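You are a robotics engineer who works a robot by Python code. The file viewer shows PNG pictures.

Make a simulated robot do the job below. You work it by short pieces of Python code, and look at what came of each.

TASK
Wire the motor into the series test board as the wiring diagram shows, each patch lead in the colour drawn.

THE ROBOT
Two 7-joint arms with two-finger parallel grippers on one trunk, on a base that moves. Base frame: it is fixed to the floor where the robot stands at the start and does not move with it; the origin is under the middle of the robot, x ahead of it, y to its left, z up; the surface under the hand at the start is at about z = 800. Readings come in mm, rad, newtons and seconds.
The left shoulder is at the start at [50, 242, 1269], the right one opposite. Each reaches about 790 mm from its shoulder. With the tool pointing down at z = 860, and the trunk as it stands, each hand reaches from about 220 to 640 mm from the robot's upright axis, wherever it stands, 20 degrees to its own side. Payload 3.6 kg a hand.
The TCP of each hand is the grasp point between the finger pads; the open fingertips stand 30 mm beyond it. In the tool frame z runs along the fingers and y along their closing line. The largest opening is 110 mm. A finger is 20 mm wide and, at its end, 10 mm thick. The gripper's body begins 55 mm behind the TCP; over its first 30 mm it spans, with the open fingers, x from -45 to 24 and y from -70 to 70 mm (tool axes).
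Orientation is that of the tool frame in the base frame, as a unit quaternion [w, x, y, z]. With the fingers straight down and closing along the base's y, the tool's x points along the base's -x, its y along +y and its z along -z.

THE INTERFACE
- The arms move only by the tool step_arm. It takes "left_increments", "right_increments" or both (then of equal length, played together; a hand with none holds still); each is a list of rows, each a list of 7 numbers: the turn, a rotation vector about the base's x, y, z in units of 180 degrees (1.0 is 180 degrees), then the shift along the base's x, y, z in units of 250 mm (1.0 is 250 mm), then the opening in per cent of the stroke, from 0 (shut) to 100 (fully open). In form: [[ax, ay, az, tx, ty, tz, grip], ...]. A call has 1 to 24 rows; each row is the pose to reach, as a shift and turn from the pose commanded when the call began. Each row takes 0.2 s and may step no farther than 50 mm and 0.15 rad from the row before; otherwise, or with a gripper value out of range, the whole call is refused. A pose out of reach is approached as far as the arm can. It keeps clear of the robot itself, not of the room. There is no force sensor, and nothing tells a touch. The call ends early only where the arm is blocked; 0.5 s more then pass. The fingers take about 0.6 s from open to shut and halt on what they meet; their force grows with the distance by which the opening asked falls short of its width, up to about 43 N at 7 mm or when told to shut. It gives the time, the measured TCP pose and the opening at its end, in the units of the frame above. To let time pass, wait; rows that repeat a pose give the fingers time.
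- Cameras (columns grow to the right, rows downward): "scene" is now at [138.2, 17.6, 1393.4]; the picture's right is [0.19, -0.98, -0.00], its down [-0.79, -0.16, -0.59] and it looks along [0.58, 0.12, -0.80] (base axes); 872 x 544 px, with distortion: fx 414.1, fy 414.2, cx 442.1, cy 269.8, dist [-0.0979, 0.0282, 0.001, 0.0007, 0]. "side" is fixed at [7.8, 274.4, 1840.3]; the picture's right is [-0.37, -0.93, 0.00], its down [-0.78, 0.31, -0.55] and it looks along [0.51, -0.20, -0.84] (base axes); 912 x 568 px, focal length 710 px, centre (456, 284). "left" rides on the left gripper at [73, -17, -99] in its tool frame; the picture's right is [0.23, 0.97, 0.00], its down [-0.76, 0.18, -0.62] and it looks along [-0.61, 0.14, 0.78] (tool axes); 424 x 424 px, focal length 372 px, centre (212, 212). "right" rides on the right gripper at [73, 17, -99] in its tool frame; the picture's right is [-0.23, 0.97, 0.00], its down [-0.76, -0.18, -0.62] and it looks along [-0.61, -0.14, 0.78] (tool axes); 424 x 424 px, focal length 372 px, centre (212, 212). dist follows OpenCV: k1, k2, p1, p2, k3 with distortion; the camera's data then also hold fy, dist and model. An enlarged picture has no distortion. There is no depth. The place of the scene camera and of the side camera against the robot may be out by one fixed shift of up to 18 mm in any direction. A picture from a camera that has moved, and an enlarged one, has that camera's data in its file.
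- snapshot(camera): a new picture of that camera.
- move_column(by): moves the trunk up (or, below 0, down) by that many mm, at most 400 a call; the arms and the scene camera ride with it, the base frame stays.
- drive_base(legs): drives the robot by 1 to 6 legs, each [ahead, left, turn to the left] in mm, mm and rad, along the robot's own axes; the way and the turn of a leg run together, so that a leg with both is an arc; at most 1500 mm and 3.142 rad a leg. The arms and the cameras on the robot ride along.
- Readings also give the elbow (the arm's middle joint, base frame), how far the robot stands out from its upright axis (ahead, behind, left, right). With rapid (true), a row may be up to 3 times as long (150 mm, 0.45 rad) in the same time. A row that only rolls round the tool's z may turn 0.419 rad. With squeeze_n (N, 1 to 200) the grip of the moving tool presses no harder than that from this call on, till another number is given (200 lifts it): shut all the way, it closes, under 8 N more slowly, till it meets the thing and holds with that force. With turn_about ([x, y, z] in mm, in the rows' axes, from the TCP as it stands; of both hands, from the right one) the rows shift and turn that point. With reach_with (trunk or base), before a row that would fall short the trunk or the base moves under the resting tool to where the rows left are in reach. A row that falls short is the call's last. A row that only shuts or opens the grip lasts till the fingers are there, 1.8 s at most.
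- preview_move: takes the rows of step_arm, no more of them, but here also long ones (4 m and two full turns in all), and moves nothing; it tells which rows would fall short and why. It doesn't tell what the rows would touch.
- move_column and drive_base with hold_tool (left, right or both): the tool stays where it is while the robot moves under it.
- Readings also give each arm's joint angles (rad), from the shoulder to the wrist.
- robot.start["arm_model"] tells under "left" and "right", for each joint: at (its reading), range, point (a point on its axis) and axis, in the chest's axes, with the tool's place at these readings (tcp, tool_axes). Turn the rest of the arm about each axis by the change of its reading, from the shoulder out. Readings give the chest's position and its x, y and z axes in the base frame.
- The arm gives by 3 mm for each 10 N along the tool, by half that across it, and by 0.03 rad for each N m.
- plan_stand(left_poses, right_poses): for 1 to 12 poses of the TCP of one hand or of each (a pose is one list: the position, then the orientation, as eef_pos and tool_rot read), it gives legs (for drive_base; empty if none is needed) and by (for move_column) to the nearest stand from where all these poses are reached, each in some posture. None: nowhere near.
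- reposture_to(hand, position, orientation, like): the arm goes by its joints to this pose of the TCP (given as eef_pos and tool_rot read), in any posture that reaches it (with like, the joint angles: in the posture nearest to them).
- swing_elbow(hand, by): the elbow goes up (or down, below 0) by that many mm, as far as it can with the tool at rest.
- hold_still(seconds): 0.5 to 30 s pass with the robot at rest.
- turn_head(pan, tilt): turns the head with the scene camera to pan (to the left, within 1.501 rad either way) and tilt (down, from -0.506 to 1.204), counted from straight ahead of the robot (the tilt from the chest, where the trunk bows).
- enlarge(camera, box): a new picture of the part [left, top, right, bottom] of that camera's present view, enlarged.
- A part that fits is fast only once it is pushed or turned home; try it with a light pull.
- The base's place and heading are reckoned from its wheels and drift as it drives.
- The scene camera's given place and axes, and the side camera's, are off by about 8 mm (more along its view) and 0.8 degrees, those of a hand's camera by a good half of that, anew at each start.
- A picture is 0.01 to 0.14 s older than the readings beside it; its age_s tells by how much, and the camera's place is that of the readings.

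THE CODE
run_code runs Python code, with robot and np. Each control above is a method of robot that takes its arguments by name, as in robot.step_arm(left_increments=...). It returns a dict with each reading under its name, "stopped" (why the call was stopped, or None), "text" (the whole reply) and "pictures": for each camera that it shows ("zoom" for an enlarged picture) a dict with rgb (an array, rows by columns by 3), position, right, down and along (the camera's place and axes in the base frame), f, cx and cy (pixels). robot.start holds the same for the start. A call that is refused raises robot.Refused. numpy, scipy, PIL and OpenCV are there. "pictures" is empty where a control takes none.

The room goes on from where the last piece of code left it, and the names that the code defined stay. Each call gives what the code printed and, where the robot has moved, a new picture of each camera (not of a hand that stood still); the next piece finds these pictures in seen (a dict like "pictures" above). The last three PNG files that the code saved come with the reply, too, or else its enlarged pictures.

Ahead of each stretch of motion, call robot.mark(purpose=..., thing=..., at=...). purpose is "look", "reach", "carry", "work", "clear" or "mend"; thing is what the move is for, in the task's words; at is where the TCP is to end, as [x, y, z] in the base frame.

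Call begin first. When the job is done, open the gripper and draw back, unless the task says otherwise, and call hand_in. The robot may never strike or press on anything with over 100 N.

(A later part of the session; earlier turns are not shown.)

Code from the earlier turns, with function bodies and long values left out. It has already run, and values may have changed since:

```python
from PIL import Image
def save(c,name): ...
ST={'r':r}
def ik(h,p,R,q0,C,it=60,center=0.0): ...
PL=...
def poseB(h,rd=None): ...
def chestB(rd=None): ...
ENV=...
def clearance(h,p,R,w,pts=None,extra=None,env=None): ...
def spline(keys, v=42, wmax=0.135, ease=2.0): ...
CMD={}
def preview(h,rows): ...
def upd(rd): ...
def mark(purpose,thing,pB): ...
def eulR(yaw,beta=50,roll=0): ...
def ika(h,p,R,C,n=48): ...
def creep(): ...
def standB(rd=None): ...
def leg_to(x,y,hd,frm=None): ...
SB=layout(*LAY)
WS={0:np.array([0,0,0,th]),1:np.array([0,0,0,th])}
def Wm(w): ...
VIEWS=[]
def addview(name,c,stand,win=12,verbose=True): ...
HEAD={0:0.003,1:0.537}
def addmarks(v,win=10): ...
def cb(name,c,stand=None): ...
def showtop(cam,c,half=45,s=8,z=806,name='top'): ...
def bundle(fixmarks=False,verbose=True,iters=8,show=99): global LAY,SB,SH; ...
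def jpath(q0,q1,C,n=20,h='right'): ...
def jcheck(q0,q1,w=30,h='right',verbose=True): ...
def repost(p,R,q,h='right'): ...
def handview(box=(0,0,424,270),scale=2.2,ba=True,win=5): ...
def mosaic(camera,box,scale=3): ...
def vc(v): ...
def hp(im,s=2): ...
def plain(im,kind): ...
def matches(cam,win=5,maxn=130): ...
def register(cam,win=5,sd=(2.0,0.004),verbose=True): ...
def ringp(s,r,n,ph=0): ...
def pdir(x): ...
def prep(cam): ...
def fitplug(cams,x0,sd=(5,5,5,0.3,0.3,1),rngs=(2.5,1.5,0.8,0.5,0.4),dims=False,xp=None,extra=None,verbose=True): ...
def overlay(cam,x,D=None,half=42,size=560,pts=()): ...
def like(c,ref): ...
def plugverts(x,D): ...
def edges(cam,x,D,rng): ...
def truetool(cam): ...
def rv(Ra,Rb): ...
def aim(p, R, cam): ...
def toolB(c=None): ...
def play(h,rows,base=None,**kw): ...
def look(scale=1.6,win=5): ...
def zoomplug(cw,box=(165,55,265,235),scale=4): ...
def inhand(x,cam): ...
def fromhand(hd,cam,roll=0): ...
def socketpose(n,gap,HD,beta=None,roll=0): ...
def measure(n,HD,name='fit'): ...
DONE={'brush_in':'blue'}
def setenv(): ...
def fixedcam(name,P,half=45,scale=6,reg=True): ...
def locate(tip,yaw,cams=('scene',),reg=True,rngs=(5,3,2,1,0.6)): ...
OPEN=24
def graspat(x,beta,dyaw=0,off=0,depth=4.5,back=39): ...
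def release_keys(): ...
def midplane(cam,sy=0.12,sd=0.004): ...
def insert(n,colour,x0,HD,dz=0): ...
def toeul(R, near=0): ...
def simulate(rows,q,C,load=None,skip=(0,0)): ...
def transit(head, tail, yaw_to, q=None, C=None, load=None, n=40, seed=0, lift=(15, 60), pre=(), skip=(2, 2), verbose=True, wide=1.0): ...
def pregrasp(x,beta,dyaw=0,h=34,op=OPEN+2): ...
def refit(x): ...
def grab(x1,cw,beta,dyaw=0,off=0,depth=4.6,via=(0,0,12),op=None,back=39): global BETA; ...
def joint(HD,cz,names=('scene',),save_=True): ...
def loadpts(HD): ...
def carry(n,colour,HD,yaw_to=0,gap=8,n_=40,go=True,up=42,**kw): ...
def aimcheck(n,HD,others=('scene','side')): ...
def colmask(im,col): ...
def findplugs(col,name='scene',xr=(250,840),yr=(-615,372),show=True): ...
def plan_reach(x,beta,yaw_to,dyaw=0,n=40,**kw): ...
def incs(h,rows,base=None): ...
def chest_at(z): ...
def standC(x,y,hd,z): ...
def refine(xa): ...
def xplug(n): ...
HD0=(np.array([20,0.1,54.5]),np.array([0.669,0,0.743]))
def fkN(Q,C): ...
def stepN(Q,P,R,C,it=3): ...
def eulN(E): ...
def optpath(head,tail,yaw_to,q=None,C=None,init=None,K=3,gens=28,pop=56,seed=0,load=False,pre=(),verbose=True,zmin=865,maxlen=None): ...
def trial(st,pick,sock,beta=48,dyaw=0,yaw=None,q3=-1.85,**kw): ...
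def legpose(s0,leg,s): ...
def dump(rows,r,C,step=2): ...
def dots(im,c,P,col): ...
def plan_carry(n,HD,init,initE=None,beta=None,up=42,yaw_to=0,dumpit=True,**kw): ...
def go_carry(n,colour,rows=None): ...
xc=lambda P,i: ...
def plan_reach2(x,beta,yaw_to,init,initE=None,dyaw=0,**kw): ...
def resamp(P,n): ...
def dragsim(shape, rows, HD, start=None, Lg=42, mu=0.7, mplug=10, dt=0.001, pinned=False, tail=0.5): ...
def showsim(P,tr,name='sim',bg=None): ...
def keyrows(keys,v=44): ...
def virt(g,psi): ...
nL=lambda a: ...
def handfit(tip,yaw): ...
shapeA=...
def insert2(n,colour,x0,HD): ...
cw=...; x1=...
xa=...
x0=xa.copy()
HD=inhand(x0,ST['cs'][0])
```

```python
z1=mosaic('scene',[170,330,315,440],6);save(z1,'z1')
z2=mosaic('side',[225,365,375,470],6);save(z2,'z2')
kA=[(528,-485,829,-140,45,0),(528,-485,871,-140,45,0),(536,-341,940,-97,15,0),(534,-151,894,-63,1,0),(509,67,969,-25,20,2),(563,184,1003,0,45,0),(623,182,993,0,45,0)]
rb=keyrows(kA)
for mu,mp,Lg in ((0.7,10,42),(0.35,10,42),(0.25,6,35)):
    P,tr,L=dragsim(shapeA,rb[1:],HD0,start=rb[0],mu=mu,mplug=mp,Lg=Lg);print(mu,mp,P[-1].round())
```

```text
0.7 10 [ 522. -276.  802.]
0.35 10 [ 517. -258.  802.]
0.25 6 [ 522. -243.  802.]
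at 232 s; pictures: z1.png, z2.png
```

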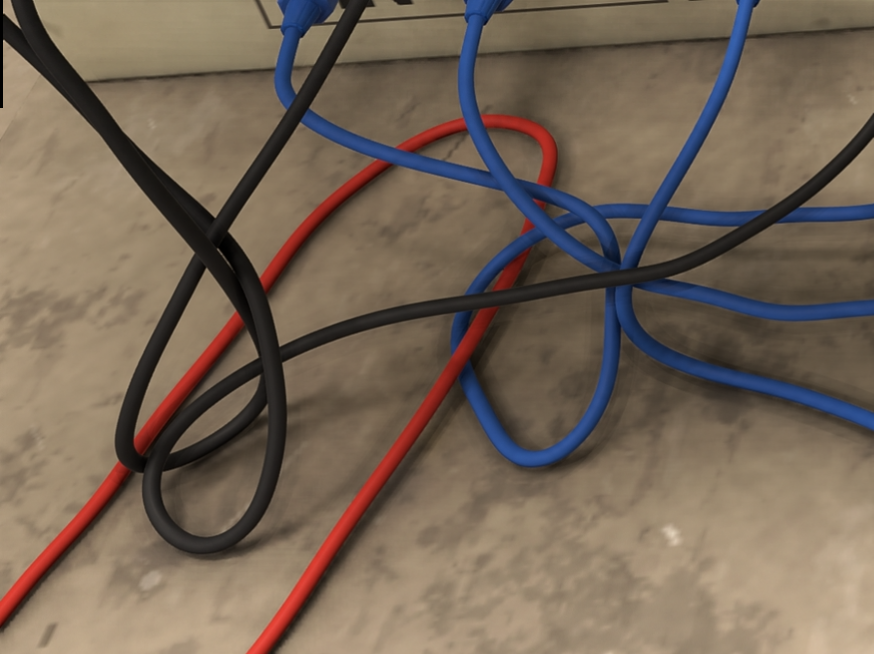

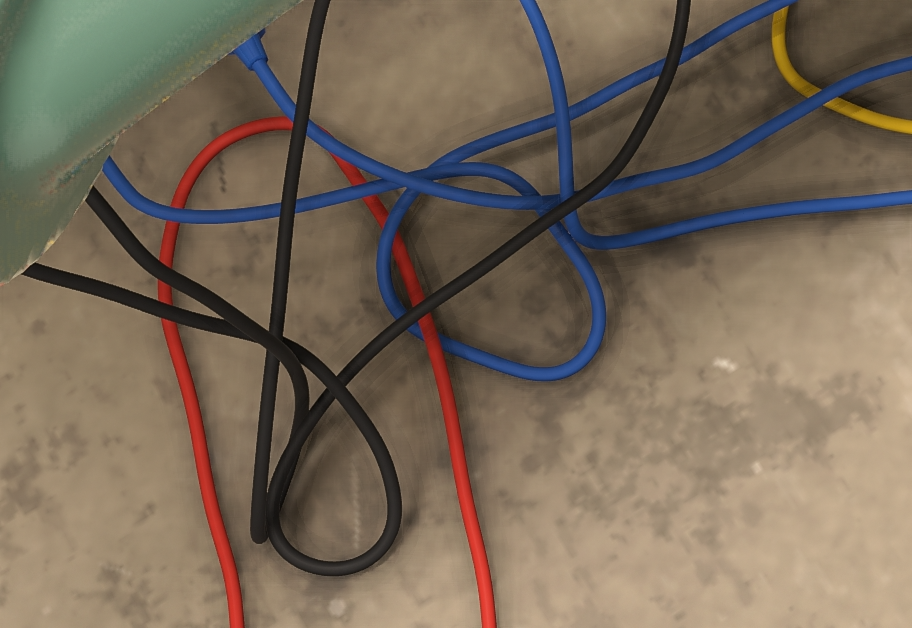

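```python
ENV['hang_meter_out']=((560,255,850),(615,300,975))
xC2=locate(np.array([773,-521.]),-82,cams=('side','scene'));im1=np.array(Image.open('loc.png'))
xC1=locate(np.array([815,-518]),-82,cams=('side',));save(np.hstack([im1,np.array(Image.open('loc.png'))]),'loc')
envn={k_:v for k_,v in ENV.items() if k_ not in('table','clutter')}
for beta in (42,48):
  for dy in (0,8,15):
    pg,Rg=graspat(xC2,beta,dy);Q,E,Mg=ika('right',pg,Rg,chestB(),48);k=(Q[:,5]<0)&(Q[:,2]<-1.3);i=np.argmax(Mg*k);_,_,pts=ik('right',pg,Rg,Q[i],chestB(),it=1)
    print(beta,dy,pg.round(),clearance('right',pg,Rg,30,pts,None,envn),Q[i].round(1),Mg[i].round(2),pts[5].round())
```

```text
reg board 70 table 115 med 0.03 in 183 shift [-0.1 -0.2  0.1] rot [ 0.1 -0.   0.1]
reg board 0 table 16 med 0.02 in 16 shift [-0.3 -0.3  0.6] rot [0.4 0.2 0.3]
plug tip [ 772.01 -519.79  806.  ] yaw/pitch/roll [-84.1  -0.1  -2.7] n 118/144 med 0.063 sd [0.16 0.22 0.2 ]
reg board 82 table 117 med 0.03 in 198 shift [-0.2 -0.2  0.2] rot [ 0.2 -0.   0.1]
plug tip [ 813.62 -515.47  806.  ] yaw/pitch/roll [-84.2   0.   -3.5] n 91/126 med 0.069 sd [0.18 0.23 0.2 ]
42 0 [ 767. -468.  830.] {'body': (12.7, 'backwall'), 'cam': (71.1, 'backwall'), 'finger': (39.2, 'backwall'), 'upper': (183.7, 'rightwall'), 'fore': (29.5, 'backwall')} [ 0.   1.3  0.2  1.   1.2 -1.8 -0.8] 0.97 [ 754. -341.  972.]
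42 8 [ 765. -468.  830.] {'body': (18.5, 'backwall'), 'cam': (74.4, 'backwall'), 'finger': (40.0, 'backwall'), 'upper': (172.3, 'rightwall'), 'fore': (48.8, 'backwall')} [ 1.6  1.6 -1.9  1.1  1.5 -1.5 -0.8] 0.7 [ 734. -345.  972.]
42 15 [ 763. -469.  830.] {'body': (24.5, 'backwall'), 'cam': (74.9, 'backwall'), 'finger': (41.2, 'backwall'), 'upper': (160.0, 'rightwall'), 'fore': (65.1, 'backwall')} [ 1.5  1.7 -1.8  1.2  1.4 -1.4 -0.9] 0.78 [ 718. -350.  972.]
48 0 [ 766. -466.  829.] {'body': (13.5, 'backwall'), 'cam': (72.6, 'backwall'), 'finger': (39.4, 'backwall'), 'upper': (174.1, 'board'), 'fore': (31.1, 'backwall')} [ 2.1  1.5 -2.5  1.   1.5 -1.6 -0.6] 0.07 [ 752. -325.  956.]
48 8 [ 764. -466.  829.] {'body': (20.4, 'backwall'), 'cam': (78.0, 'backwall'), 'finger': (40.5, 'backwall'), 'upper': (176.6, 'rightwall'), 'fore': (52.6, 'backwall')} [ 1.7  1.6 -2.   1.2  1.4 -1.5 -0.7] 0.57 [ 730. -329.  956.]
48 15 [ 763. -467.  829.] {'body': (27.3, 'backwall'), 'cam': (80.2, 'backwall'), 'finger': (41.7, 'backwall'), 'upper': (163.3, 'rightwall'), 'fore': (70.8, 'backwall')} [ 1.5  1.7 -1.8  1.3  1.3 -1.4 -0.8] 0.75 [ 712. -335.  956.]
at 232 s; pictures: loc.png
```

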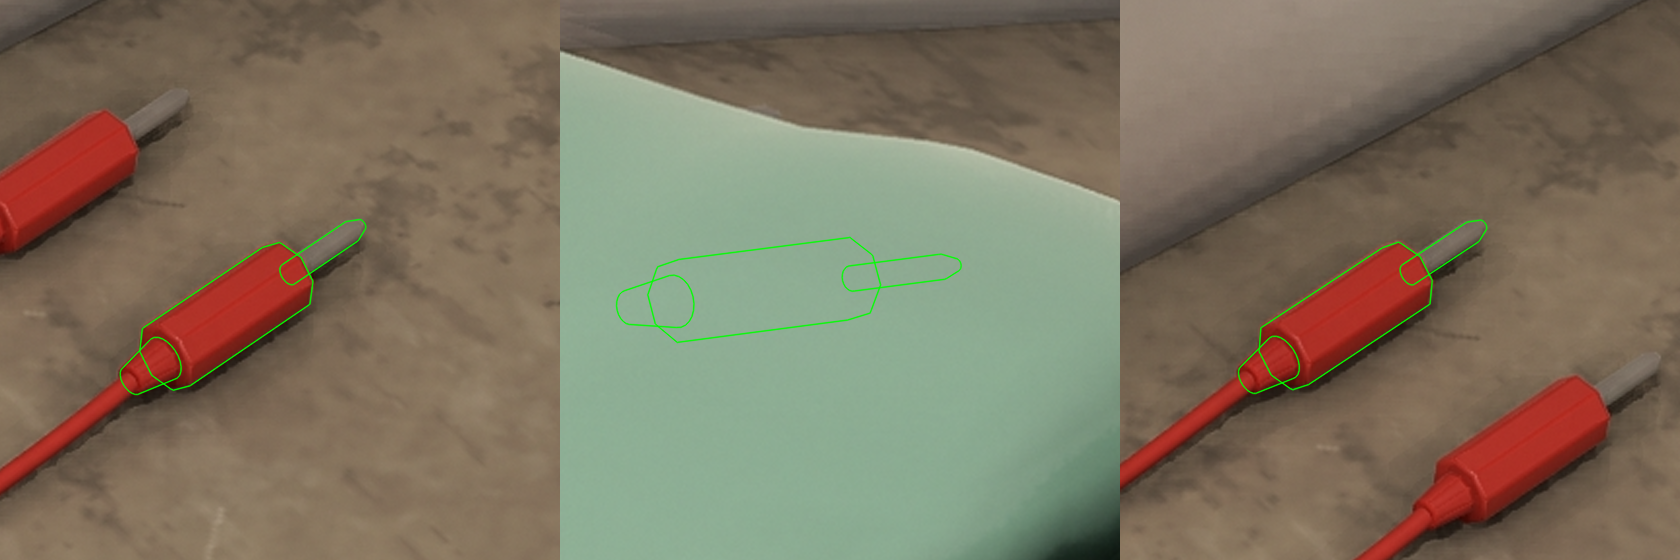

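```python
rows,pg,r=plan_reach2(xC2,47,np.degrees(xC2[3])+10,[(500,100,1000),(520,-120,940),(640,-360,925)],[(-30,24,0),(-60,14,0),(-70,32,0)],dyaw=10,zmin=890,gens=36,q6=-0.55)
print(preview('right',rows+[(pg,rows[-1][1],OPEN)]))
```

```text
cost 28 rows 24 [[556, 93, 1024, -18, 24, 0], [536, -118, 973, -44, 8, 1], [682, -360, 921, -70, 28, 1]]
   q [ 2.2   1.73 -2.24  1.27  1.3  -1.73 -0.77] mg 0.16 j4 dq 0.23 err 0.1 elbow [ 455. -398. 1074.] {'body': (23.2, 'switch', 14), 'finger': (8.9, 'hang_lamp_out', 9), 'fore': (31.6, 'board', 17)}
0 [622. 294. 994.] [-1. 42. -0.] el [ 503.    8. 1102.] wr [ 495.  295. 1136.] [ 1.8  0.3 -1.4  1.2  1.5 -2.2 -0.8]
3 [ 588.  281. 1024.] [-2. 41. -0.] el [ 506.    2. 1123.] wr [ 464.  285. 1168.] [ 1.9  0.3 -1.4  1.3  1.8 -2.4 -0.6]
6 [ 563.  146. 1024.] [-13.  28.  -0.] el [ 546. -112. 1160.] wr [ 475.  167. 1192.] [ 2.   0.7 -1.6  1.8  2.3 -2.5 -0.1]
9 [ 545.    9. 1011.] [-28.  16.   0.] el [ 542. -250. 1148.] wr [ 499.   33. 1194.] [ 2.1  1.1 -1.6  2.1  2.5 -2.4  0. ]
12 [ 536. -124.  971.] [-45.   8.   1.] el [ 468. -387. 1100.] wr [ 515. -108. 1159.] [ 2.1  1.7 -1.6  2.4  2.5 -2.3 -0. ]
15 [ 591. -247.  946.] [-60.  15.   1.] el [ 400. -438. 1072.] wr [ 564. -207. 1130.] [ 2.1  2.  -1.7  2.2  2.3 -2.4 -0.2]
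18 [ 677. -354.  923.] [-70.  27.   1.] el [ 406. -432. 1053.] wr [ 646. -274. 1092.] [ 2.3  1.9 -1.9  1.8  1.8 -2.3 -0.5]
21 [ 760. -453.  896.] [-74.  47.   0.] el [ 448. -403. 1068.] wr [ 722. -319. 1026.] [ 2.3  1.8 -2.2  1.3  1.3 -1.9 -0.8]
at grasp [ 2.05  1.65 -2.3   1.2   1.33 -1.53 -0.76] 0.0 {'body': (22.0, 'backwall'), 'cam': (77.9, 'backwall'), 'finger': (1.5, 'table'), 'upper': (168.5, 'rightwall'), 'fore': (57.2, 'backwall')}
every row is in reach
every row is in reach
at 232 s; pictures: scene, side
```

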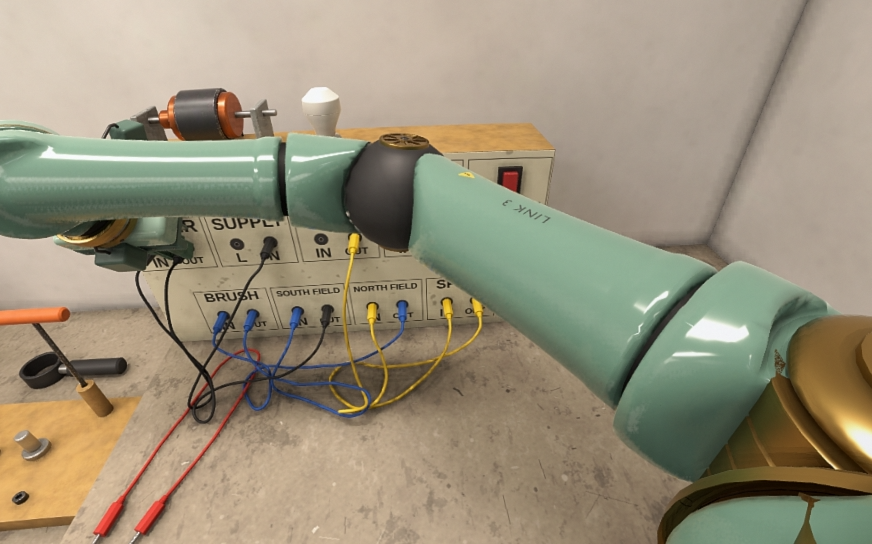

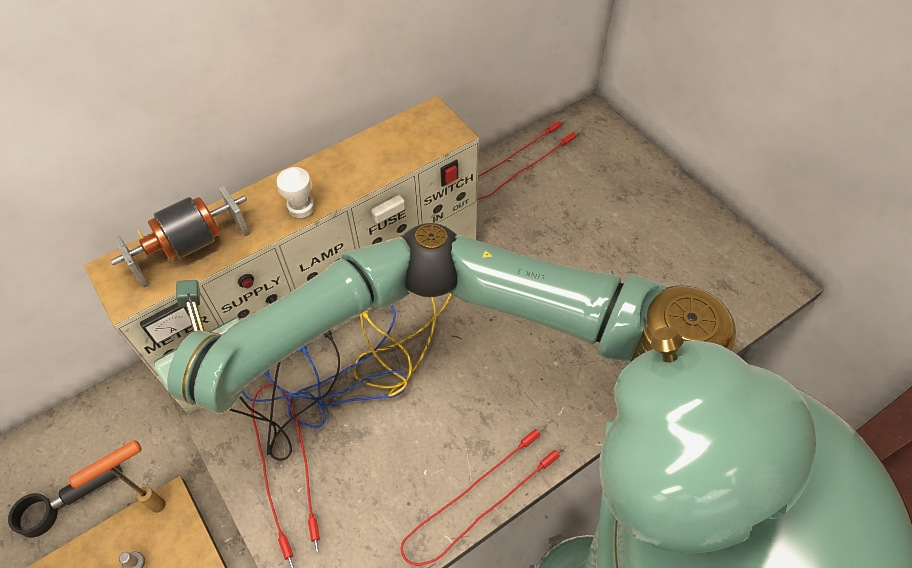

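```python
mark('reach','red patch lead in the corner',pg)
if play('right',rows):
    x1,qq,cw=refit(xC2)
```

```text
t 237.1 right at [ 763.3 -462.4  864.1] track [ 1.  -1.4  0.8] [ 3.  4. -4.] w 27.7 q [2.17, 1.72, -2.21, 1.26, 1.31, -1.72, -0.78] elbow [ 452. -398. 1074.]
reg board 0 table 31 med 0.03 in 31 shift [-0.8 -0.4 -1.3] rot [ 1.  -0.7 -1. ]
plug tip [ 772.18 -519.69  806.03] yaw/pitch/roll [-84.2  -0.4  -3. ] n 162/171 med 0.029 sd [0.07 0.07 0.14]
true-cmd [ 0.2 -1.1 -0.2]
at 237 s; pictures: scene, right, side, pre.png
```

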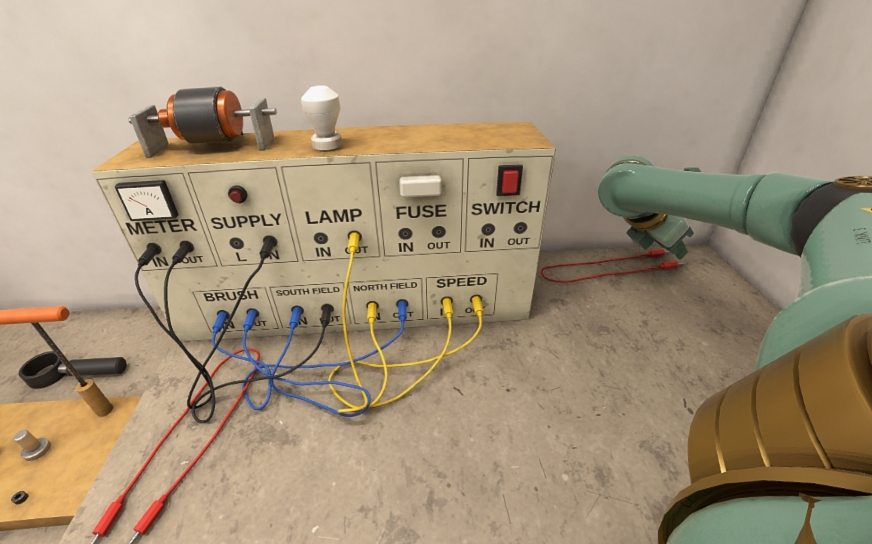

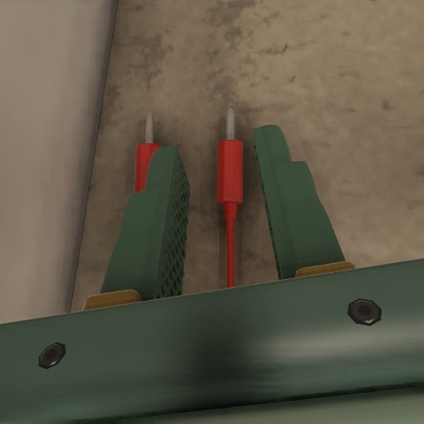

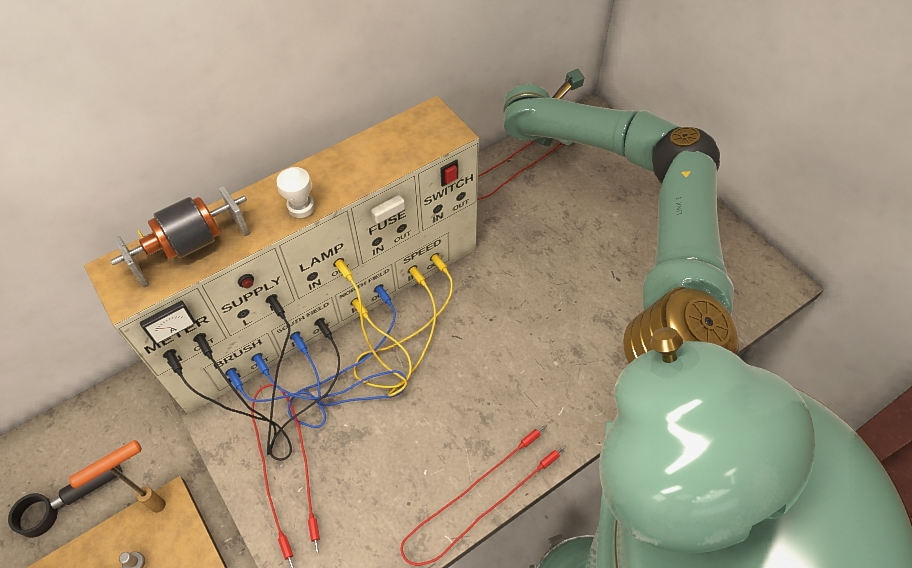

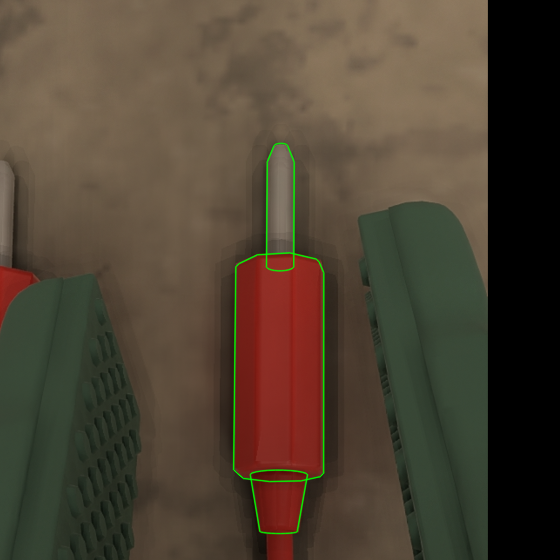

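```python
HD=grab(x1,cw,47,dyaw=10,depth=4.6)
if HD is not None: HD=joint(HD,ST['cz'],names=('scene',))
F=findplugs('red',name='side',xr=(250,450),show=False)
F2=findplugs('red',name='scene',xr=(250,480),yr=(200,372),show=False)
```

```text
t 238.9 right at [ 763.9 -465.   829.5] track [-0.1  0.6  0.1] [-3.  4.  1.] w 10.9 q [2.06, 1.65, -2.31, 1.2, 1.32, -1.54, -0.76] elbow [ 469. -386. 1079.]
reg board 0 table 18 med 0.03 in 18 shift [-0.8 -2.4  0. ] rot [ 0.1  0.7 -1.2]
off [-1.2 -0.1  0.6] lowest 802.1
plug tip [ 778.45 -518.65  806.01] yaw/pitch/roll [-73.4   0.   -0. ] n 77/101 med 0.090 sd [0.09 0.09 0.1 ]
plug tip [ 777.66 -517.96  809.44] yaw/pitch/roll [-73.8   3.1  -3.8] n 90/107 med 0.080 sd [0.11 0.15 0.53]
flat False (array([21.115, -0.016, 53.007]), array([ 0.716, -0.001,  0.698]))
reg board 41 table 98 med 0.03 in 139 shift [-0.5 -0.3  0.3] rot [ 0.3 -0.2  0.2]
plug tip [ 777.75 -518.03  809.42] yaw/pitch/roll [-73.8   3.5  -3. ] n 139/171 med 0.077 sd [0.08 0.07 0.27]
(array([21.162, -0.081, 53.081]), array([ 0.721, -0.002,  0.693]))
red [360. 338.] 172 1503
red [361. 300.] 161 1512
red [326. -75.] -85 1686
red [284. -79.] -85 1649
red [361. 336.] 173 2092
red [361. 299.] 162 2019
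at 239 s; pictures: scene, right, side, fit.png, joint.png
```

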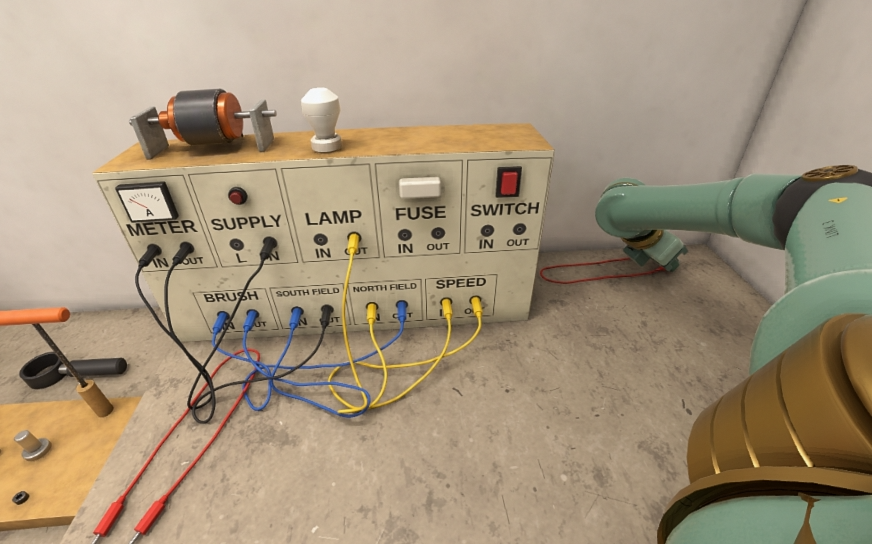

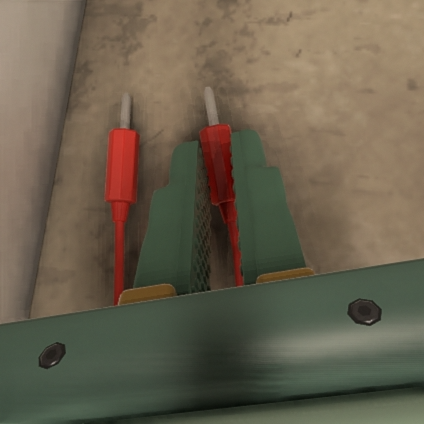

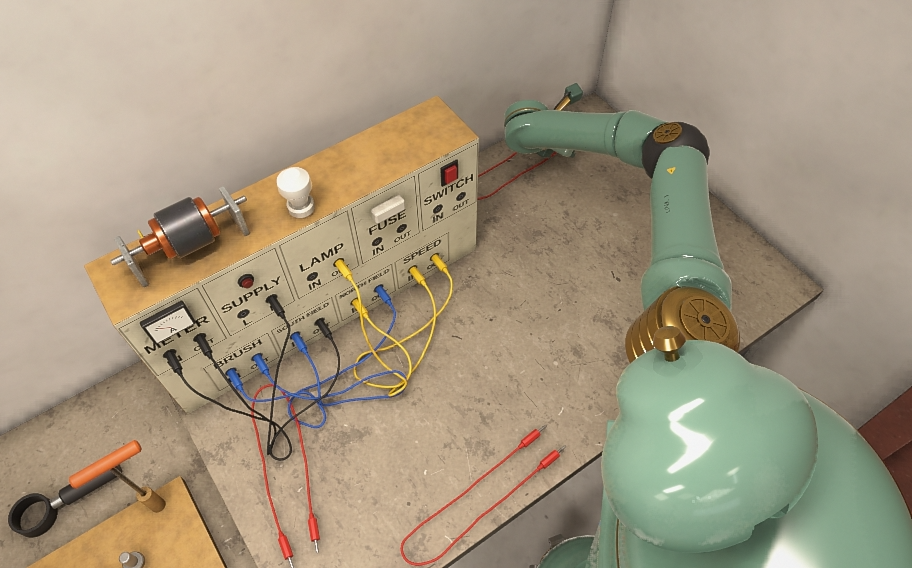

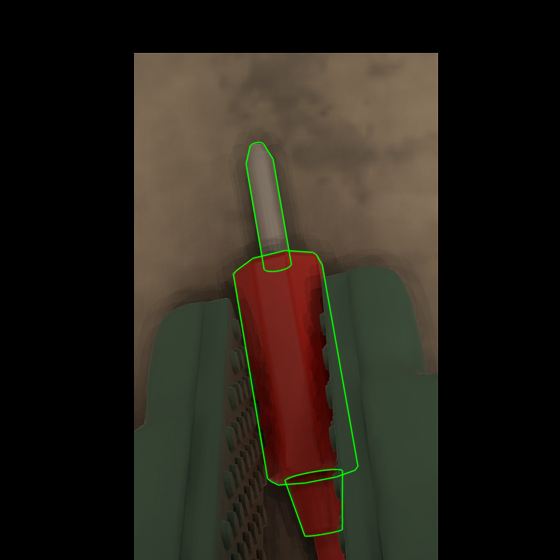

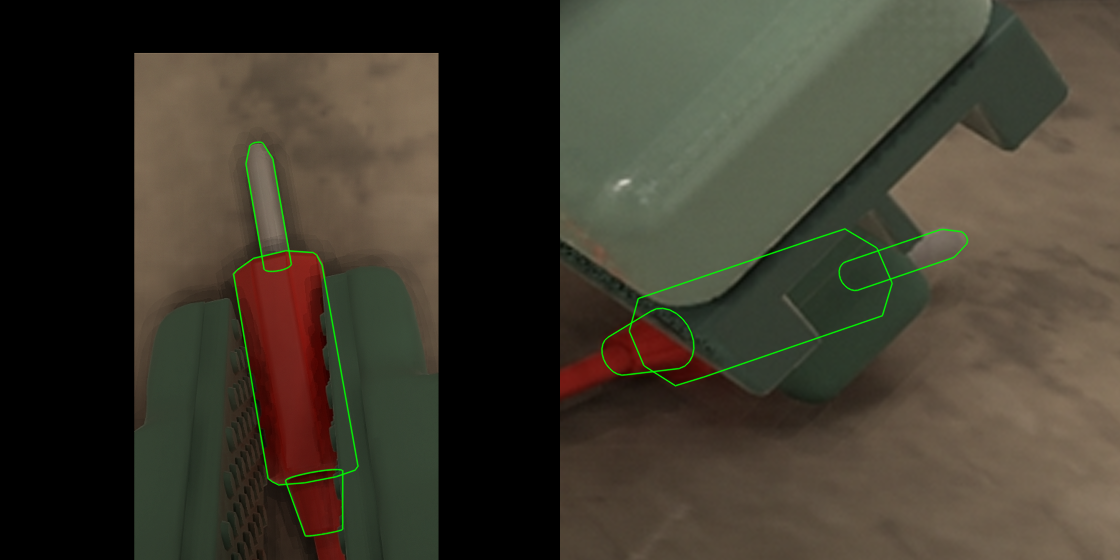

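```python
cz=ST['cz'];cs_=fixedcam('scene',np.array([770,-498,806.]),half=40)
x4,q=fitplug([cz,cs_],np.r_[778.45,-518.65,806.3,np.radians(-73.4),0,0],sd=(2,2,1,0.1,0.03,0.1),rngs=(1.2,0.8,0.5,0.4),extra=midplane(cz,0.5,0.015));save(np.hstack([overlay(c,x4) for c in(cz,cs_)]),'joint');HD=inhand(x4,cz);print(HD)
PL.update(RL1=(361,337,172.5),RL2=(361,299.5,161.5),RF1=(326,-75,-85),RF2=(284,-79,-85),RCX=(670,-420,-35))
def best(p,R,C,cond=lambda Q:(Q[:,2]<0)):
    Q,E,Mg=ika('right',p,R,C,48)
    if len(Q)==0: return None
    out=[]
    for sg in (-1,1):
        k=cond(Q)&(np.sign(Q[:,5])==sg)&(E[:,2]>980)&(Mg>0.2)
        if k.any(): i=np.argmax(Mg*k);out.append((int(k.sum()),Q[i].round(1).tolist()))
        else: out.append(None)
    return out
for st in ((0,229,17,1252),(0,200,17,1200),(0,150,25,1180),(-10,200,30,1180),(-10,120,35,1150)):
    C=standC(*st);print(st,'shoulder',(C@[21,-242,0,1])[:3].round())
    for n in ('RCX','RF2','RF1','RL1','RL2'): print('  ',n,best(*graspat(xplug(n),46),C))
    for n in ('sw_out','fuse_out','fuse_in','sup_L'): ps,Rs=socketpose(n,40,HD0,46);print('  ',n,best(ps,Rs,C))
```

```text
reg board 41 table 98 med 0.03 in 139 shift [-0.5 -0.3  0.3] rot [ 0.2 -0.2  0.1]
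plug tip [ 778.09 -518.29  808.02] yaw/pitch/roll [-73.6   2.   -3.1] n 86/132 med 0.078 sd [0.1  0.09 0.34]
(array([20.371, -0.339, 54.285]), array([ 0.703, -0.005,  0.711]))
(0, 229, 17, 1252) shoulder [ 125.   14. 1250.]
   RCX [(13, [0.4, 1.0, -0.5, 0.7, 0.8, -0.5, -2.3]), (11, [0.9, 1.1, -1.6, 0.7, -2.4, 0.3, 1.3])]
   RF2 [(3, [1.0, 0.8, -2.1, 2.2, 1.8, -2.5, 1.3]), None]
   RF1 [(3, [1.1, 0.8, -2.1, 2.1, 1.8, -2.4, 1.1]), None]
   RL1 [(11, [1.1, -0.0, -1.3, 0.5, 2.4, -2.0, 1.6]), None]
   RL2 [(12, [0.9, 0.2, -1.0, 1.0, 2.2, -2.1, 1.9]), (12, [1.2, 0.3, -1.7, 1.0, -1.6, 1.6, -2.5])]
   sw_out [(9, [-0.4, 2.1, -0.4, 2.0, 0.0, -0.6, -0.6]), (2, [-0.5, 2.3, -0.4, 2.0, 2.6, 0.7, 2.6])]
   fuse_out [(7, [1.6, 1.4, -2.0, 2.2, 0.7, -1.1, -1.3]), None]
   fuse_in [(9, [1.7, 1.3, -2.1, 2.2, 0.7, -1.3, -1.1]), None]
   sup_L [(14, [1.6, 0.6, -2.0, 1.9, 1.1, -1.7, -0.7]), (5, [0.6, 0.3, -0.6, 1.9, 2.3, 2.0, 0.2])]
(0, 200, 17, 1200) shoulder [ 139.  -11. 1197.]
   RCX [(8, [0.1, 1.2, -0.3, 1.1, 0.7, -0.7, -1.9]), None]
   RF2 [(2, [1.4, 0.6, -2.3, 2.3, 2.0, -2.4, 1.5]), None]
   RF1 [(2, [1.4, 0.7, -2.2, 2.2, 2.1, -2.4, 1.3]), None]
   RL1 [(9, [1.1, 0.0, -1.2, 0.8, 2.4, -2.2, 1.9]), (11, [1.3, 0.1, -1.7, 0.8, -1.6, 1.9, -2.6])]
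   RL2 [(7, [0.9, 0.2, -0.9, 1.2, 2.3, -2.2, 2.1]), (11, [1.2, 0.3, -1.6, 1.2, -1.6, 1.6, -2.3])]
   sw_out [(10, [1.8, 1.8, -1.9, 2.2, 0.9, -1.0, -1.8]), None]
   fuse_out [(8, [2.1, 1.4, -2.3, 2.3, 0.9, -1.3, -1.2]), None]
   fuse_in [None, None]
   sup_L [(12, [1.8, 0.5, -1.9, 2.0, 1.3, -1.8, -0.6]), (4, [0.9, 0.3, -0.9, 2.0, 2.3, 2.3, 0.2])]
(0, 150, 25, 1180) shoulder [ 172.  -37. 1177.]
   RCX [(7, [0.8, 1.6, -1.5, 1.4, 0.6, -0.6, -1.0]), None]
   RF2 [None, None]
   RF1 [(3, [1.5, 0.6, -2.3, 2.3, 2.1, -2.2, 1.4]), None]
   RL1 [(7, [1.1, 0.1, -1.1, 1.0, 2.4, -2.2, 2.1]), (13, [1.3, 0.2, -1.6, 1.0, -1.6, 1.8, -2.5])]
   RL2 [(6, [1.0, 0.4, -1.1, 1.3, 2.3, -1.9, 2.2]), (10, [1.3, 0.4, -1.6, 1.3, -1.5, 1.5, -2.2])]
   sw_out [None, None]
   fuse_out [None, None]
   fuse_in [None, None]
   sup_L [(11, [1.8, 0.5, -1.9, 2.0, 1.4, -2.0, -0.5]), (3, [1.2, 0.5, -1.2, 2.0, 2.5, 2.5, 0.5])]
(-10, 200, 30, 1180) shoulder [ 177.   29. 1177.]
   RCX [(6, [0.5, 1.7, -1.4, 1.2, 0.3, -0.3, -0.8]), None]
   RF2 [None, None]
   RF1 [None, None]
   RL1 [(6, [1.0, 0.4, -1.0, 1.3, 2.4, -2.2, 2.1]), (10, [1.3, 0.5, -1.6, 1.3, -1.6, 1.7, -2.4])]
   RL2 [(6, [0.9, 0.7, -1.1, 1.5, 2.4, -1.8, 2.1]), (9, [1.2, 0.7, -1.6, 1.5, -1.5, 1.5, -2.2])]
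   sw_out [(13, [1.8, 2.2, -1.8, 2.3, 1.1, -1.0, -2.0]), (6, [1.8, 2.2, -1.8, 2.3, -2.6, 1.0, 0.6])]
   fuse_out [None, None]
   fuse_in [None, None]
   sup_L [(10, [1.9, 0.8, -2.0, 2.2, 1.3, -2.0, -0.5]), (3, [1.0, 0.8, -1.0, 2.2, 2.5, 2.5, 0.5])]
(-10, 120, 35, 1150) shoulder [ 198.  -30. 1147.]
   RCX [(19, [0.7, 1.9, -1.6, 1.6, 0.4, -0.6, -0.7]), (2, [-0.8, 2.1, -0.9, 1.6, 2.6, 0.6, -2.7])]
   RF2 [None, None]
   RF1 [None, None]
   RL1 [(4, [1.1, 0.4, -1.1, 1.2, 2.4, -2.0, 2.1]), (9, [1.4, 0.4, -1.6, 1.2, -1.5, 1.7, -2.3])]
   RL2 [(5, [1.0, 0.6, -1.1, 1.5, 2.4, -1.8, 2.2]), (9, [1.2, 0.7, -1.4, 1.5, -1.6, 1.5, -2.0])]
   sw_out [None, None]
   fuse_out None
   fuse_in None
   sup_L [(7, [1.9, 0.7, -1.9, 2.1, 1.6, -2.1, -0.4]), (1, [2.3, 0.6, -2.3, 2.1, -2.7, 1.7, 1.7])]
at 239 s; pictures: joint.png
```

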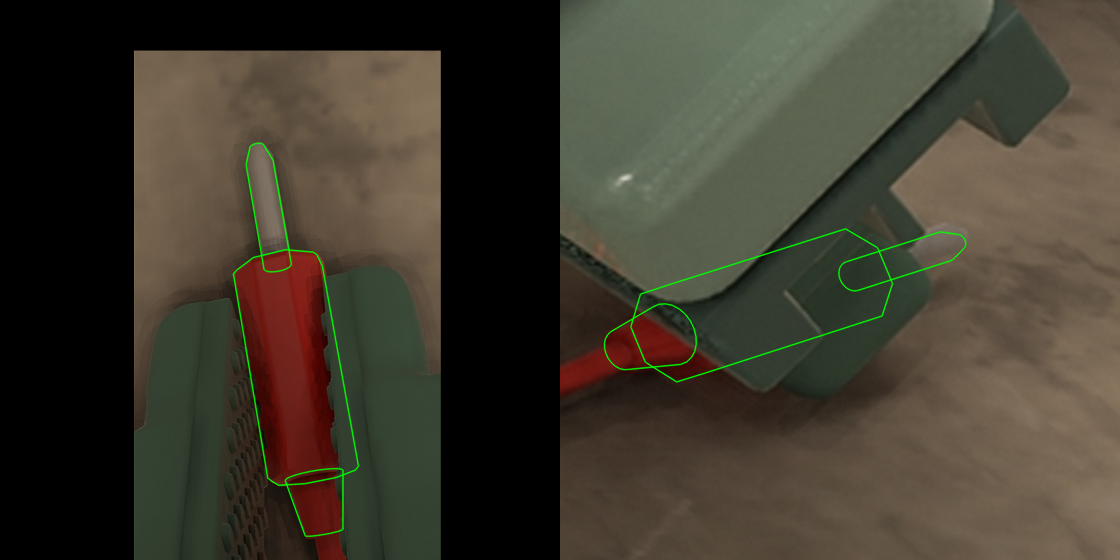

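```python
x4,q=fitplug([cz,cs_],np.r_[777.7,-518.0,809.3,np.radians(-73.7),0.09,0],sd=(1,1,0.7,0.03,0.03,0.1),rngs=(0.6,0.5,0.4),extra=midplane(cz,0.5,0.015));save(np.hstack([overlay(c,x4) for c in(cz,cs_)]),'joint');HD=inhand(x4,cz);print(HD)
A2=(0,222,17.5,1242);s0=standB();leg=leg_to(*A2[:3]);print(s0,leg)
shapeC=[(768,-483),(765,-464),(758,-400),(756,-350),(743,-280),(750,-245),(770,-234),(788,-250),(793,-300),(798,-380),(808,-459),(813.6,-515)]
def worldrows(pT,yawT,betaT,sock):
    RT=eulR(yawT,betaT,0);pc,Rc,_=CMD['right']
    r1=spline([(pc,Rc,0),(pc+[-4,0,40],Rc,0,0.8),(np.array(pT,float),RT,0)],v=42);out=list(r1);dz=A2[3]-1102
    out+=[(np.array(pT)+[0,0,dz*s],RT,0) for s in np.linspace(0,1,9)]
    for s in np.sin(np.linspace(0,np.pi/2,18))**2:
        T=standC(*legpose(s0,leg,s),1242)@np.linalg.inv(standC(*s0,1242));out.append(((T@np.r_[np.array(pT)+[0,0,dz],1])[:3],T[:3,:3]@RT,0))
    pA_,RA_,_=out[-1];ps,Rs=socketpose(sock,8,HD);e=toeul(RA_)
    out+=spline([out[-1],(np.array([460,-230,1000.]),eulR(e[0]/2,35,0),0),(ps+[-34,0,10],Rs,0),(ps+[26,0,0],Rs,0,0.6)])
    return r1,out,pA_,RA_
for pT,yw,bt in (((520,-350,900),-80,35),((480,-340,900),-90,38),((470,-300,900),-90,38)):
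    r1,out,pA_,RA_=worldrows(pT,yw,bt,'fuse_out');P,tr,L=dragsim(shapeC,out,HD,mu=0.3,mplug=7,Lg=38);showsim(P,tr);print(pT,len(r1),pA_.round(),np.round(toeul(RA_)),round(L))
    r=simulate(r1,np.array(ST['r']['right_joint angles']),chestB(),loadpts(HD),(3,0));print('   ',r and (r['q'].round(2),r['mg'].round(2),r['elbow'].round()))
```

```text
plug tip [ 777.79 -517.94  809.41] yaw/pitch/roll [-73.7   3.9  -0.7] n 126/147 med 0.080 sd [0.09 0.09 0.28]
(array([21.104, -0.141, 53.035]), array([ 0.725, -0.003,  0.688]))
(np.float64(1.433233181582657), np.float64(-73.6073242848978), np.float64(45.80513276038951)) [155.48122313603477, 254.97150006680764, -0.4940177618829082]
free tip [ 698. -431.  802.] yaw -41.0
(520, -350, 900) 11 [ 326. -267. 1040.] [-108.   35.   -0.] 556
    (array([ 1.93,  2.2 , -1.82,  2.4 ,  2.05, -2.6 ,  0.25]), array([0.52, 0.36, 0.27, 0.11, 0.81, 0.26, 2.21]), array([ 324., -471., 1072.]))
free tip [ 673. -416.  802.] yaw -30.0
(480, -340, 900) 12 [ 295. -239. 1040.] [-118.   38.   -0.] 556
    (array([ 1.71,  2.16, -1.73,  2.49,  2.21, -2.63,  0.63]), array([0.53, 0.41, 0.27, 0.02, 0.65, 0.23, 2.21]), array([ 338., -468., 1109.]))
free tip [ 672. -399.  802.] yaw -29.0
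(470, -300, 900) 13 [ 305. -200. 1040.] [-118.   38.   -0.] 556
    None
at 239 s; pictures: joint.png, sim.png
```

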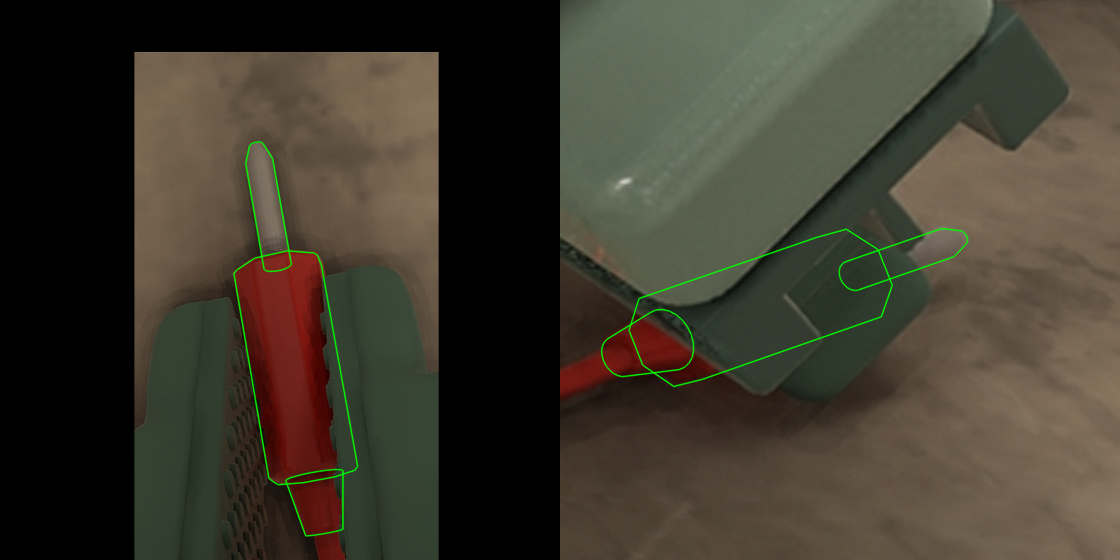

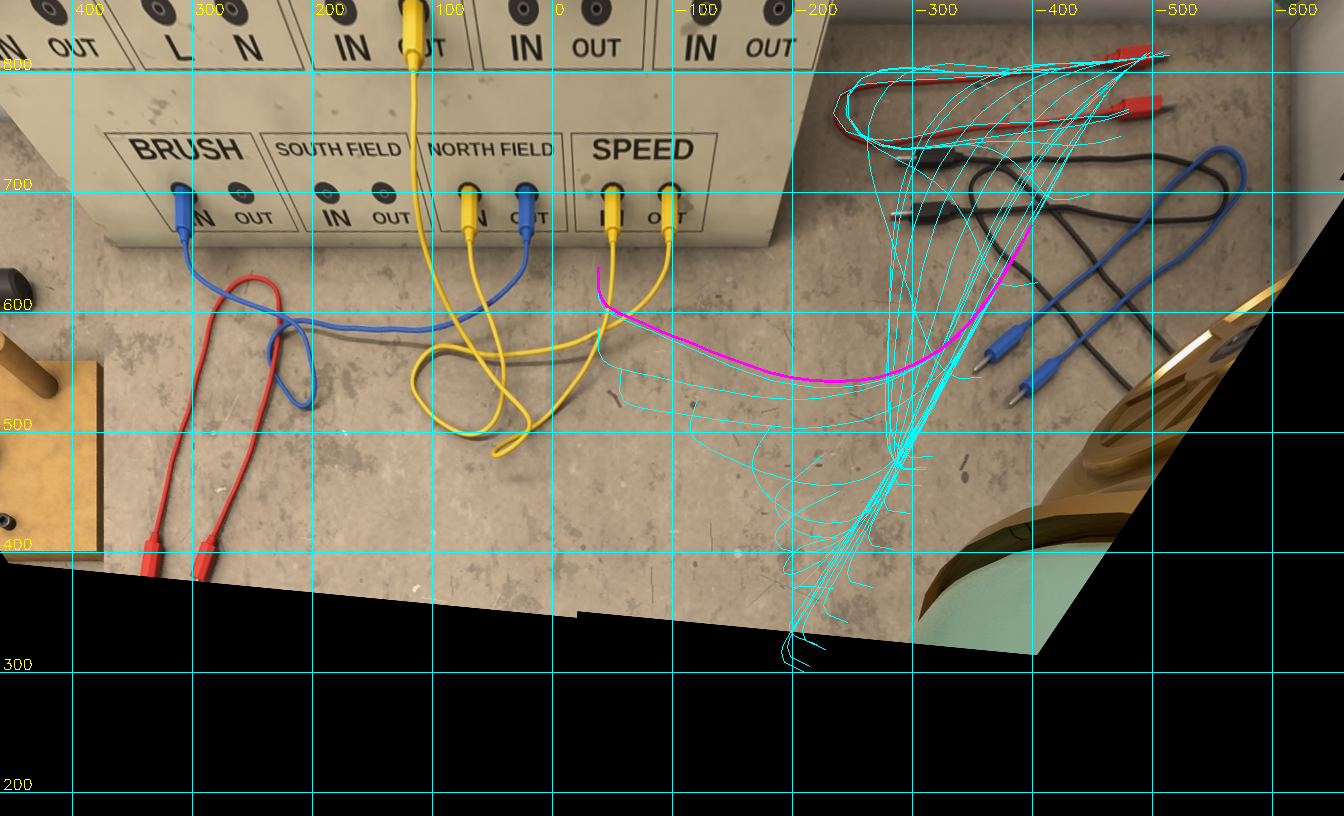

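```python
r1,out,pA_,RA_=worldrows((520,-360,912),-88,35,'fuse_out')
r=simulate(r1,np.array(ST['r']['right_joint angles']),chestB(),loadpts(HD),(3,0));print(r['q'].round(2),r['mg'].round(2),r['cl']);pv=preview('right',r1);print(pv,pA_)
if pv.startswith('every') and r['mg'].min()>0.08:
    mark('carry','red patch lead to FUSE OUT',SB['fuse_out']+[-34,0,24])
    if play('right',r1):
        rd=upd(robot.move_column(by=140));print(rd['chest position'],rd['right_joint angles'],rd['left_joint angles'],poseB('right')[0],poseB('left')[0])
        if not rd['stopped']:
            rd=upd(robot.drive_base(legs=[leg_to(*A2[:3])]));print(standB(),rd['right_width']);creep()
```

```text
[ 1.84  2.19 -1.71  2.35  2.19 -2.63  0.38] [0.5  0.38 0.27 0.17 0.68 0.22 2.21] {'body': (46.6, 'backwall', 3), 'cam': (102.9, 'backwall', 3), 'finger': (59.4, 'table', 3), 'load': (63.2, 'table', 3), 'upper': (83.2, 'rightwall', 10), 'fore': (62.4, 'board', 6), 'self': (244.5, 'trunk', 10)}
every row is in reach [ 320.766 -276.037 1052.   ]
t 241.6 right at [ 521.2 -361.3  911.6] track [ 1.2 -1.3 -0.4] [ 1.  7. -1.] w 10.9 q [1.68, 2.18, -1.62, 2.34, 2.08, -2.43, 0.26] elbow [ 332. -468. 1117.]
[32.0, -41.1, 1244.7] [0.328, 2.239, -0.918, 2.244, 1.913, -1.494, -0.01] [1.192, 2.396, -1.283, 1.717, 2.768, -1.517, -0.442] [ 521.548 -361.813 1051.16 ] [-341.812  484.21  1157.16 ]
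(np.float64(-5.807081882530028), np.float64(215.62379063493995), np.float64(17.73020079897917)) 10.8
card shift px -1 1 0.91 t 246.2
at 247 s; pictures: scene, right, left, side, 1412_zoom.png
```

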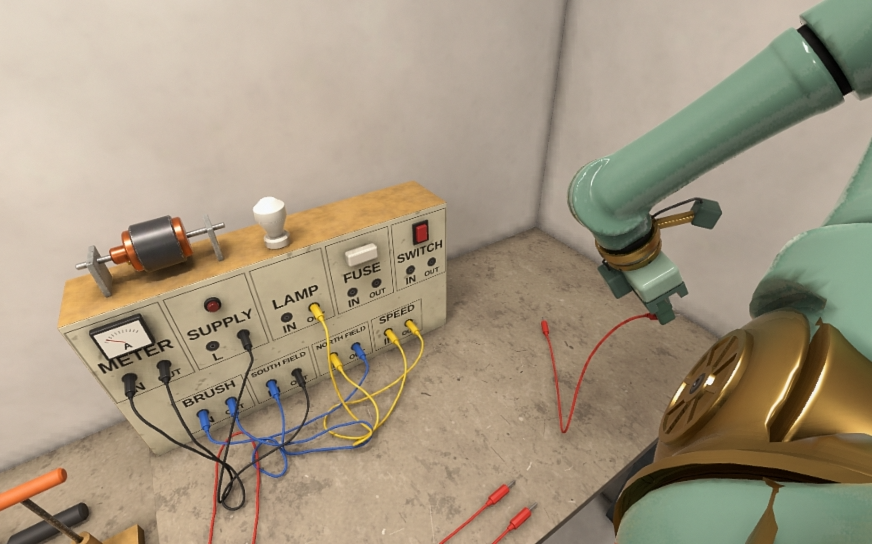

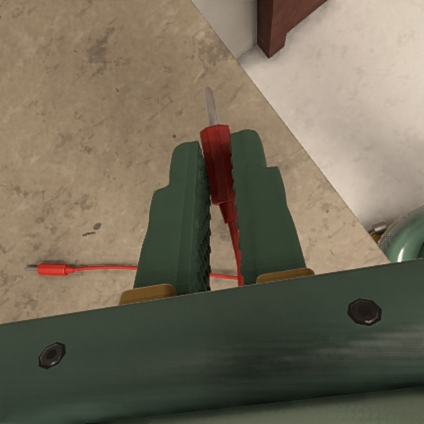

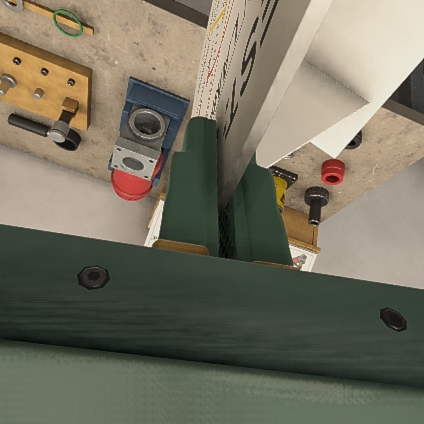

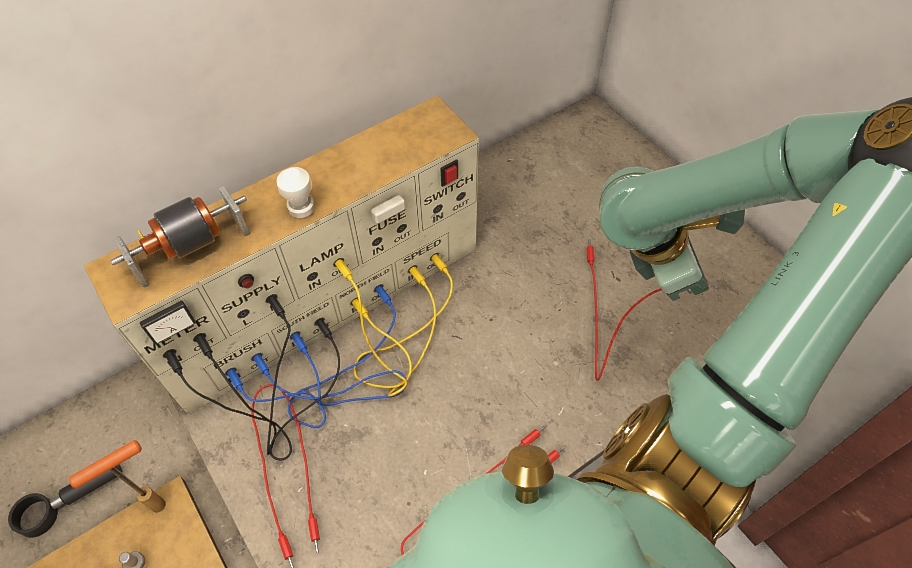

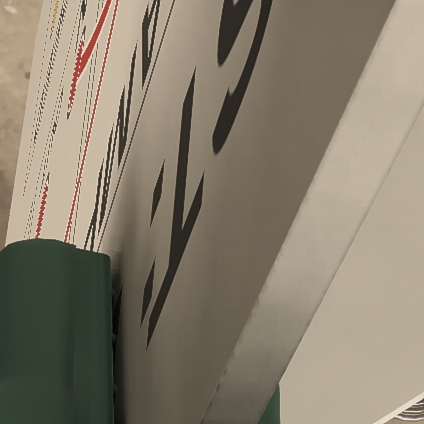

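```python
STAND=3;HEAD[3]=ST['r']['robot x, y, heading'][2];WS[3]=WS[2].copy()
sc=mosaic('scene',[60,180,700,544],2.5)
addview('scene',sc,3,16);VIEWS[-1]['obs']={k:v for k,v in VIEWS[-1]['obs'].items() if k not in DONE};addmarks(VIEWS[-1],14);bundle(fixmarks=True,show=1)
print(standB());CMD['right']=(*toolB(),0);print(CMD['right'][0],toeul(CMD['right'][1]),ST['r']['right_joint angles'])
c=register(cb('scene',sc),6,sd=(1.5,0.003))
OFF=np.array([1.0,1.0,0.0]);BETA=44
rows,r=plan_carry('fuse_out',HD,[(390,-265,1040),(470,-210,1020),(535,-110,1008)],[(-90,33,0),(-58,32,0),(-22,38,0)],up=0.1,zmin=890,gens=30,q6=-0.55,ezend=1130)
```

```text
scene 3 6 [ 0.   8.4 13.3] [0.  2.8 0.6]
scene 3 marks 86 [2.2 1.3 0. ]
right [-3.41  0.66  0.51] [8.9 2.1 1.1] LAY [0.998, 93.2, 969.6149, 849.8466] W [-0.71  0.57  0.64 13.06]
scene 3 92 rms 0.08 [ 0.  -0.1 -0.1] [ 0.  -0.1  0.1]
(np.float64(-6.118521458841581), np.float64(216.92912381372614), np.float64(17.418595820769326))
[ 318.112 -280.141 1052.783] [-116.35    34.8     -0.411] [0.326, 2.239, -0.915, 2.246, 1.911, -1.499, -0.005]
reg board 98 table 90 med 0.04 in 186 shift [ 0.  -0.   0.1] rot [ 0.2 -0.1  0. ]
cost 20 rows 19 [[379, -246, 1043, -87, 37, 0], [456, -191, 1030, -50, 39, 0], [523, -99, 1011, -19, 41, 0]]
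   q [ 0.45  1.2  -0.51  2.03  0.96 -1.38 -1.71] mg 0.16 j4 dq 0.18 err 0.0 elbow [ 269. -248. 1132.] {}
0 [ 318. -280. 1053.] [-116.   35.   -0.] el [ 177. -248. 1417.] wr [ 367. -183. 1209.] [ 0.3  2.2 -0.9  2.2  1.9 -1.5 -0. ]
3 [ 355. -260. 1047.] [-98.  36.  -0.] el [ 190. -257. 1398.] wr [ 372. -149. 1201.] [ 0.3  2.2 -0.8  2.3  1.8 -1.6 -0.1]
6 [ 404. -230. 1039.] [-74.  37.  -0.] el [ 203. -269. 1368.] wr [ 374. -118. 1190.] [ 0.3  2.  -0.7  2.3  1.5 -1.6 -0.3]
9 [ 455. -192. 1031.] [-51.  39.  -0.] el [ 214. -280. 1332.] wr [ 380.  -99. 1179.] [ 0.3  1.9 -0.7  2.3  1.3 -1.5 -0.6]
12 [ 506. -124. 1016.] [-27.  41.  -0.] el [ 234. -286. 1260.] wr [ 395.  -68. 1160.] [ 0.3  1.7 -0.5  2.3  1.1 -1.5 -0.9]
15 [ 548.  -47. 1007.] [-3. 43. -0.] el [ 250. -273. 1178.] wr [ 418.  -40. 1145.] [ 0.3  1.4 -0.5  2.2  1.  -1.4 -1.5]
18 [598. -38. 994.] [-0. 43. -0.] el [ 269. -248. 1132.] wr [ 467.  -37. 1131.] [ 0.4  1.2 -0.5  2.   1.  -1.4 -1.7]
every row is in reach
at 247 s; pictures: scene, side, 1417_zoom.png, 1418_zoom.png, 1419_zoom.png
```

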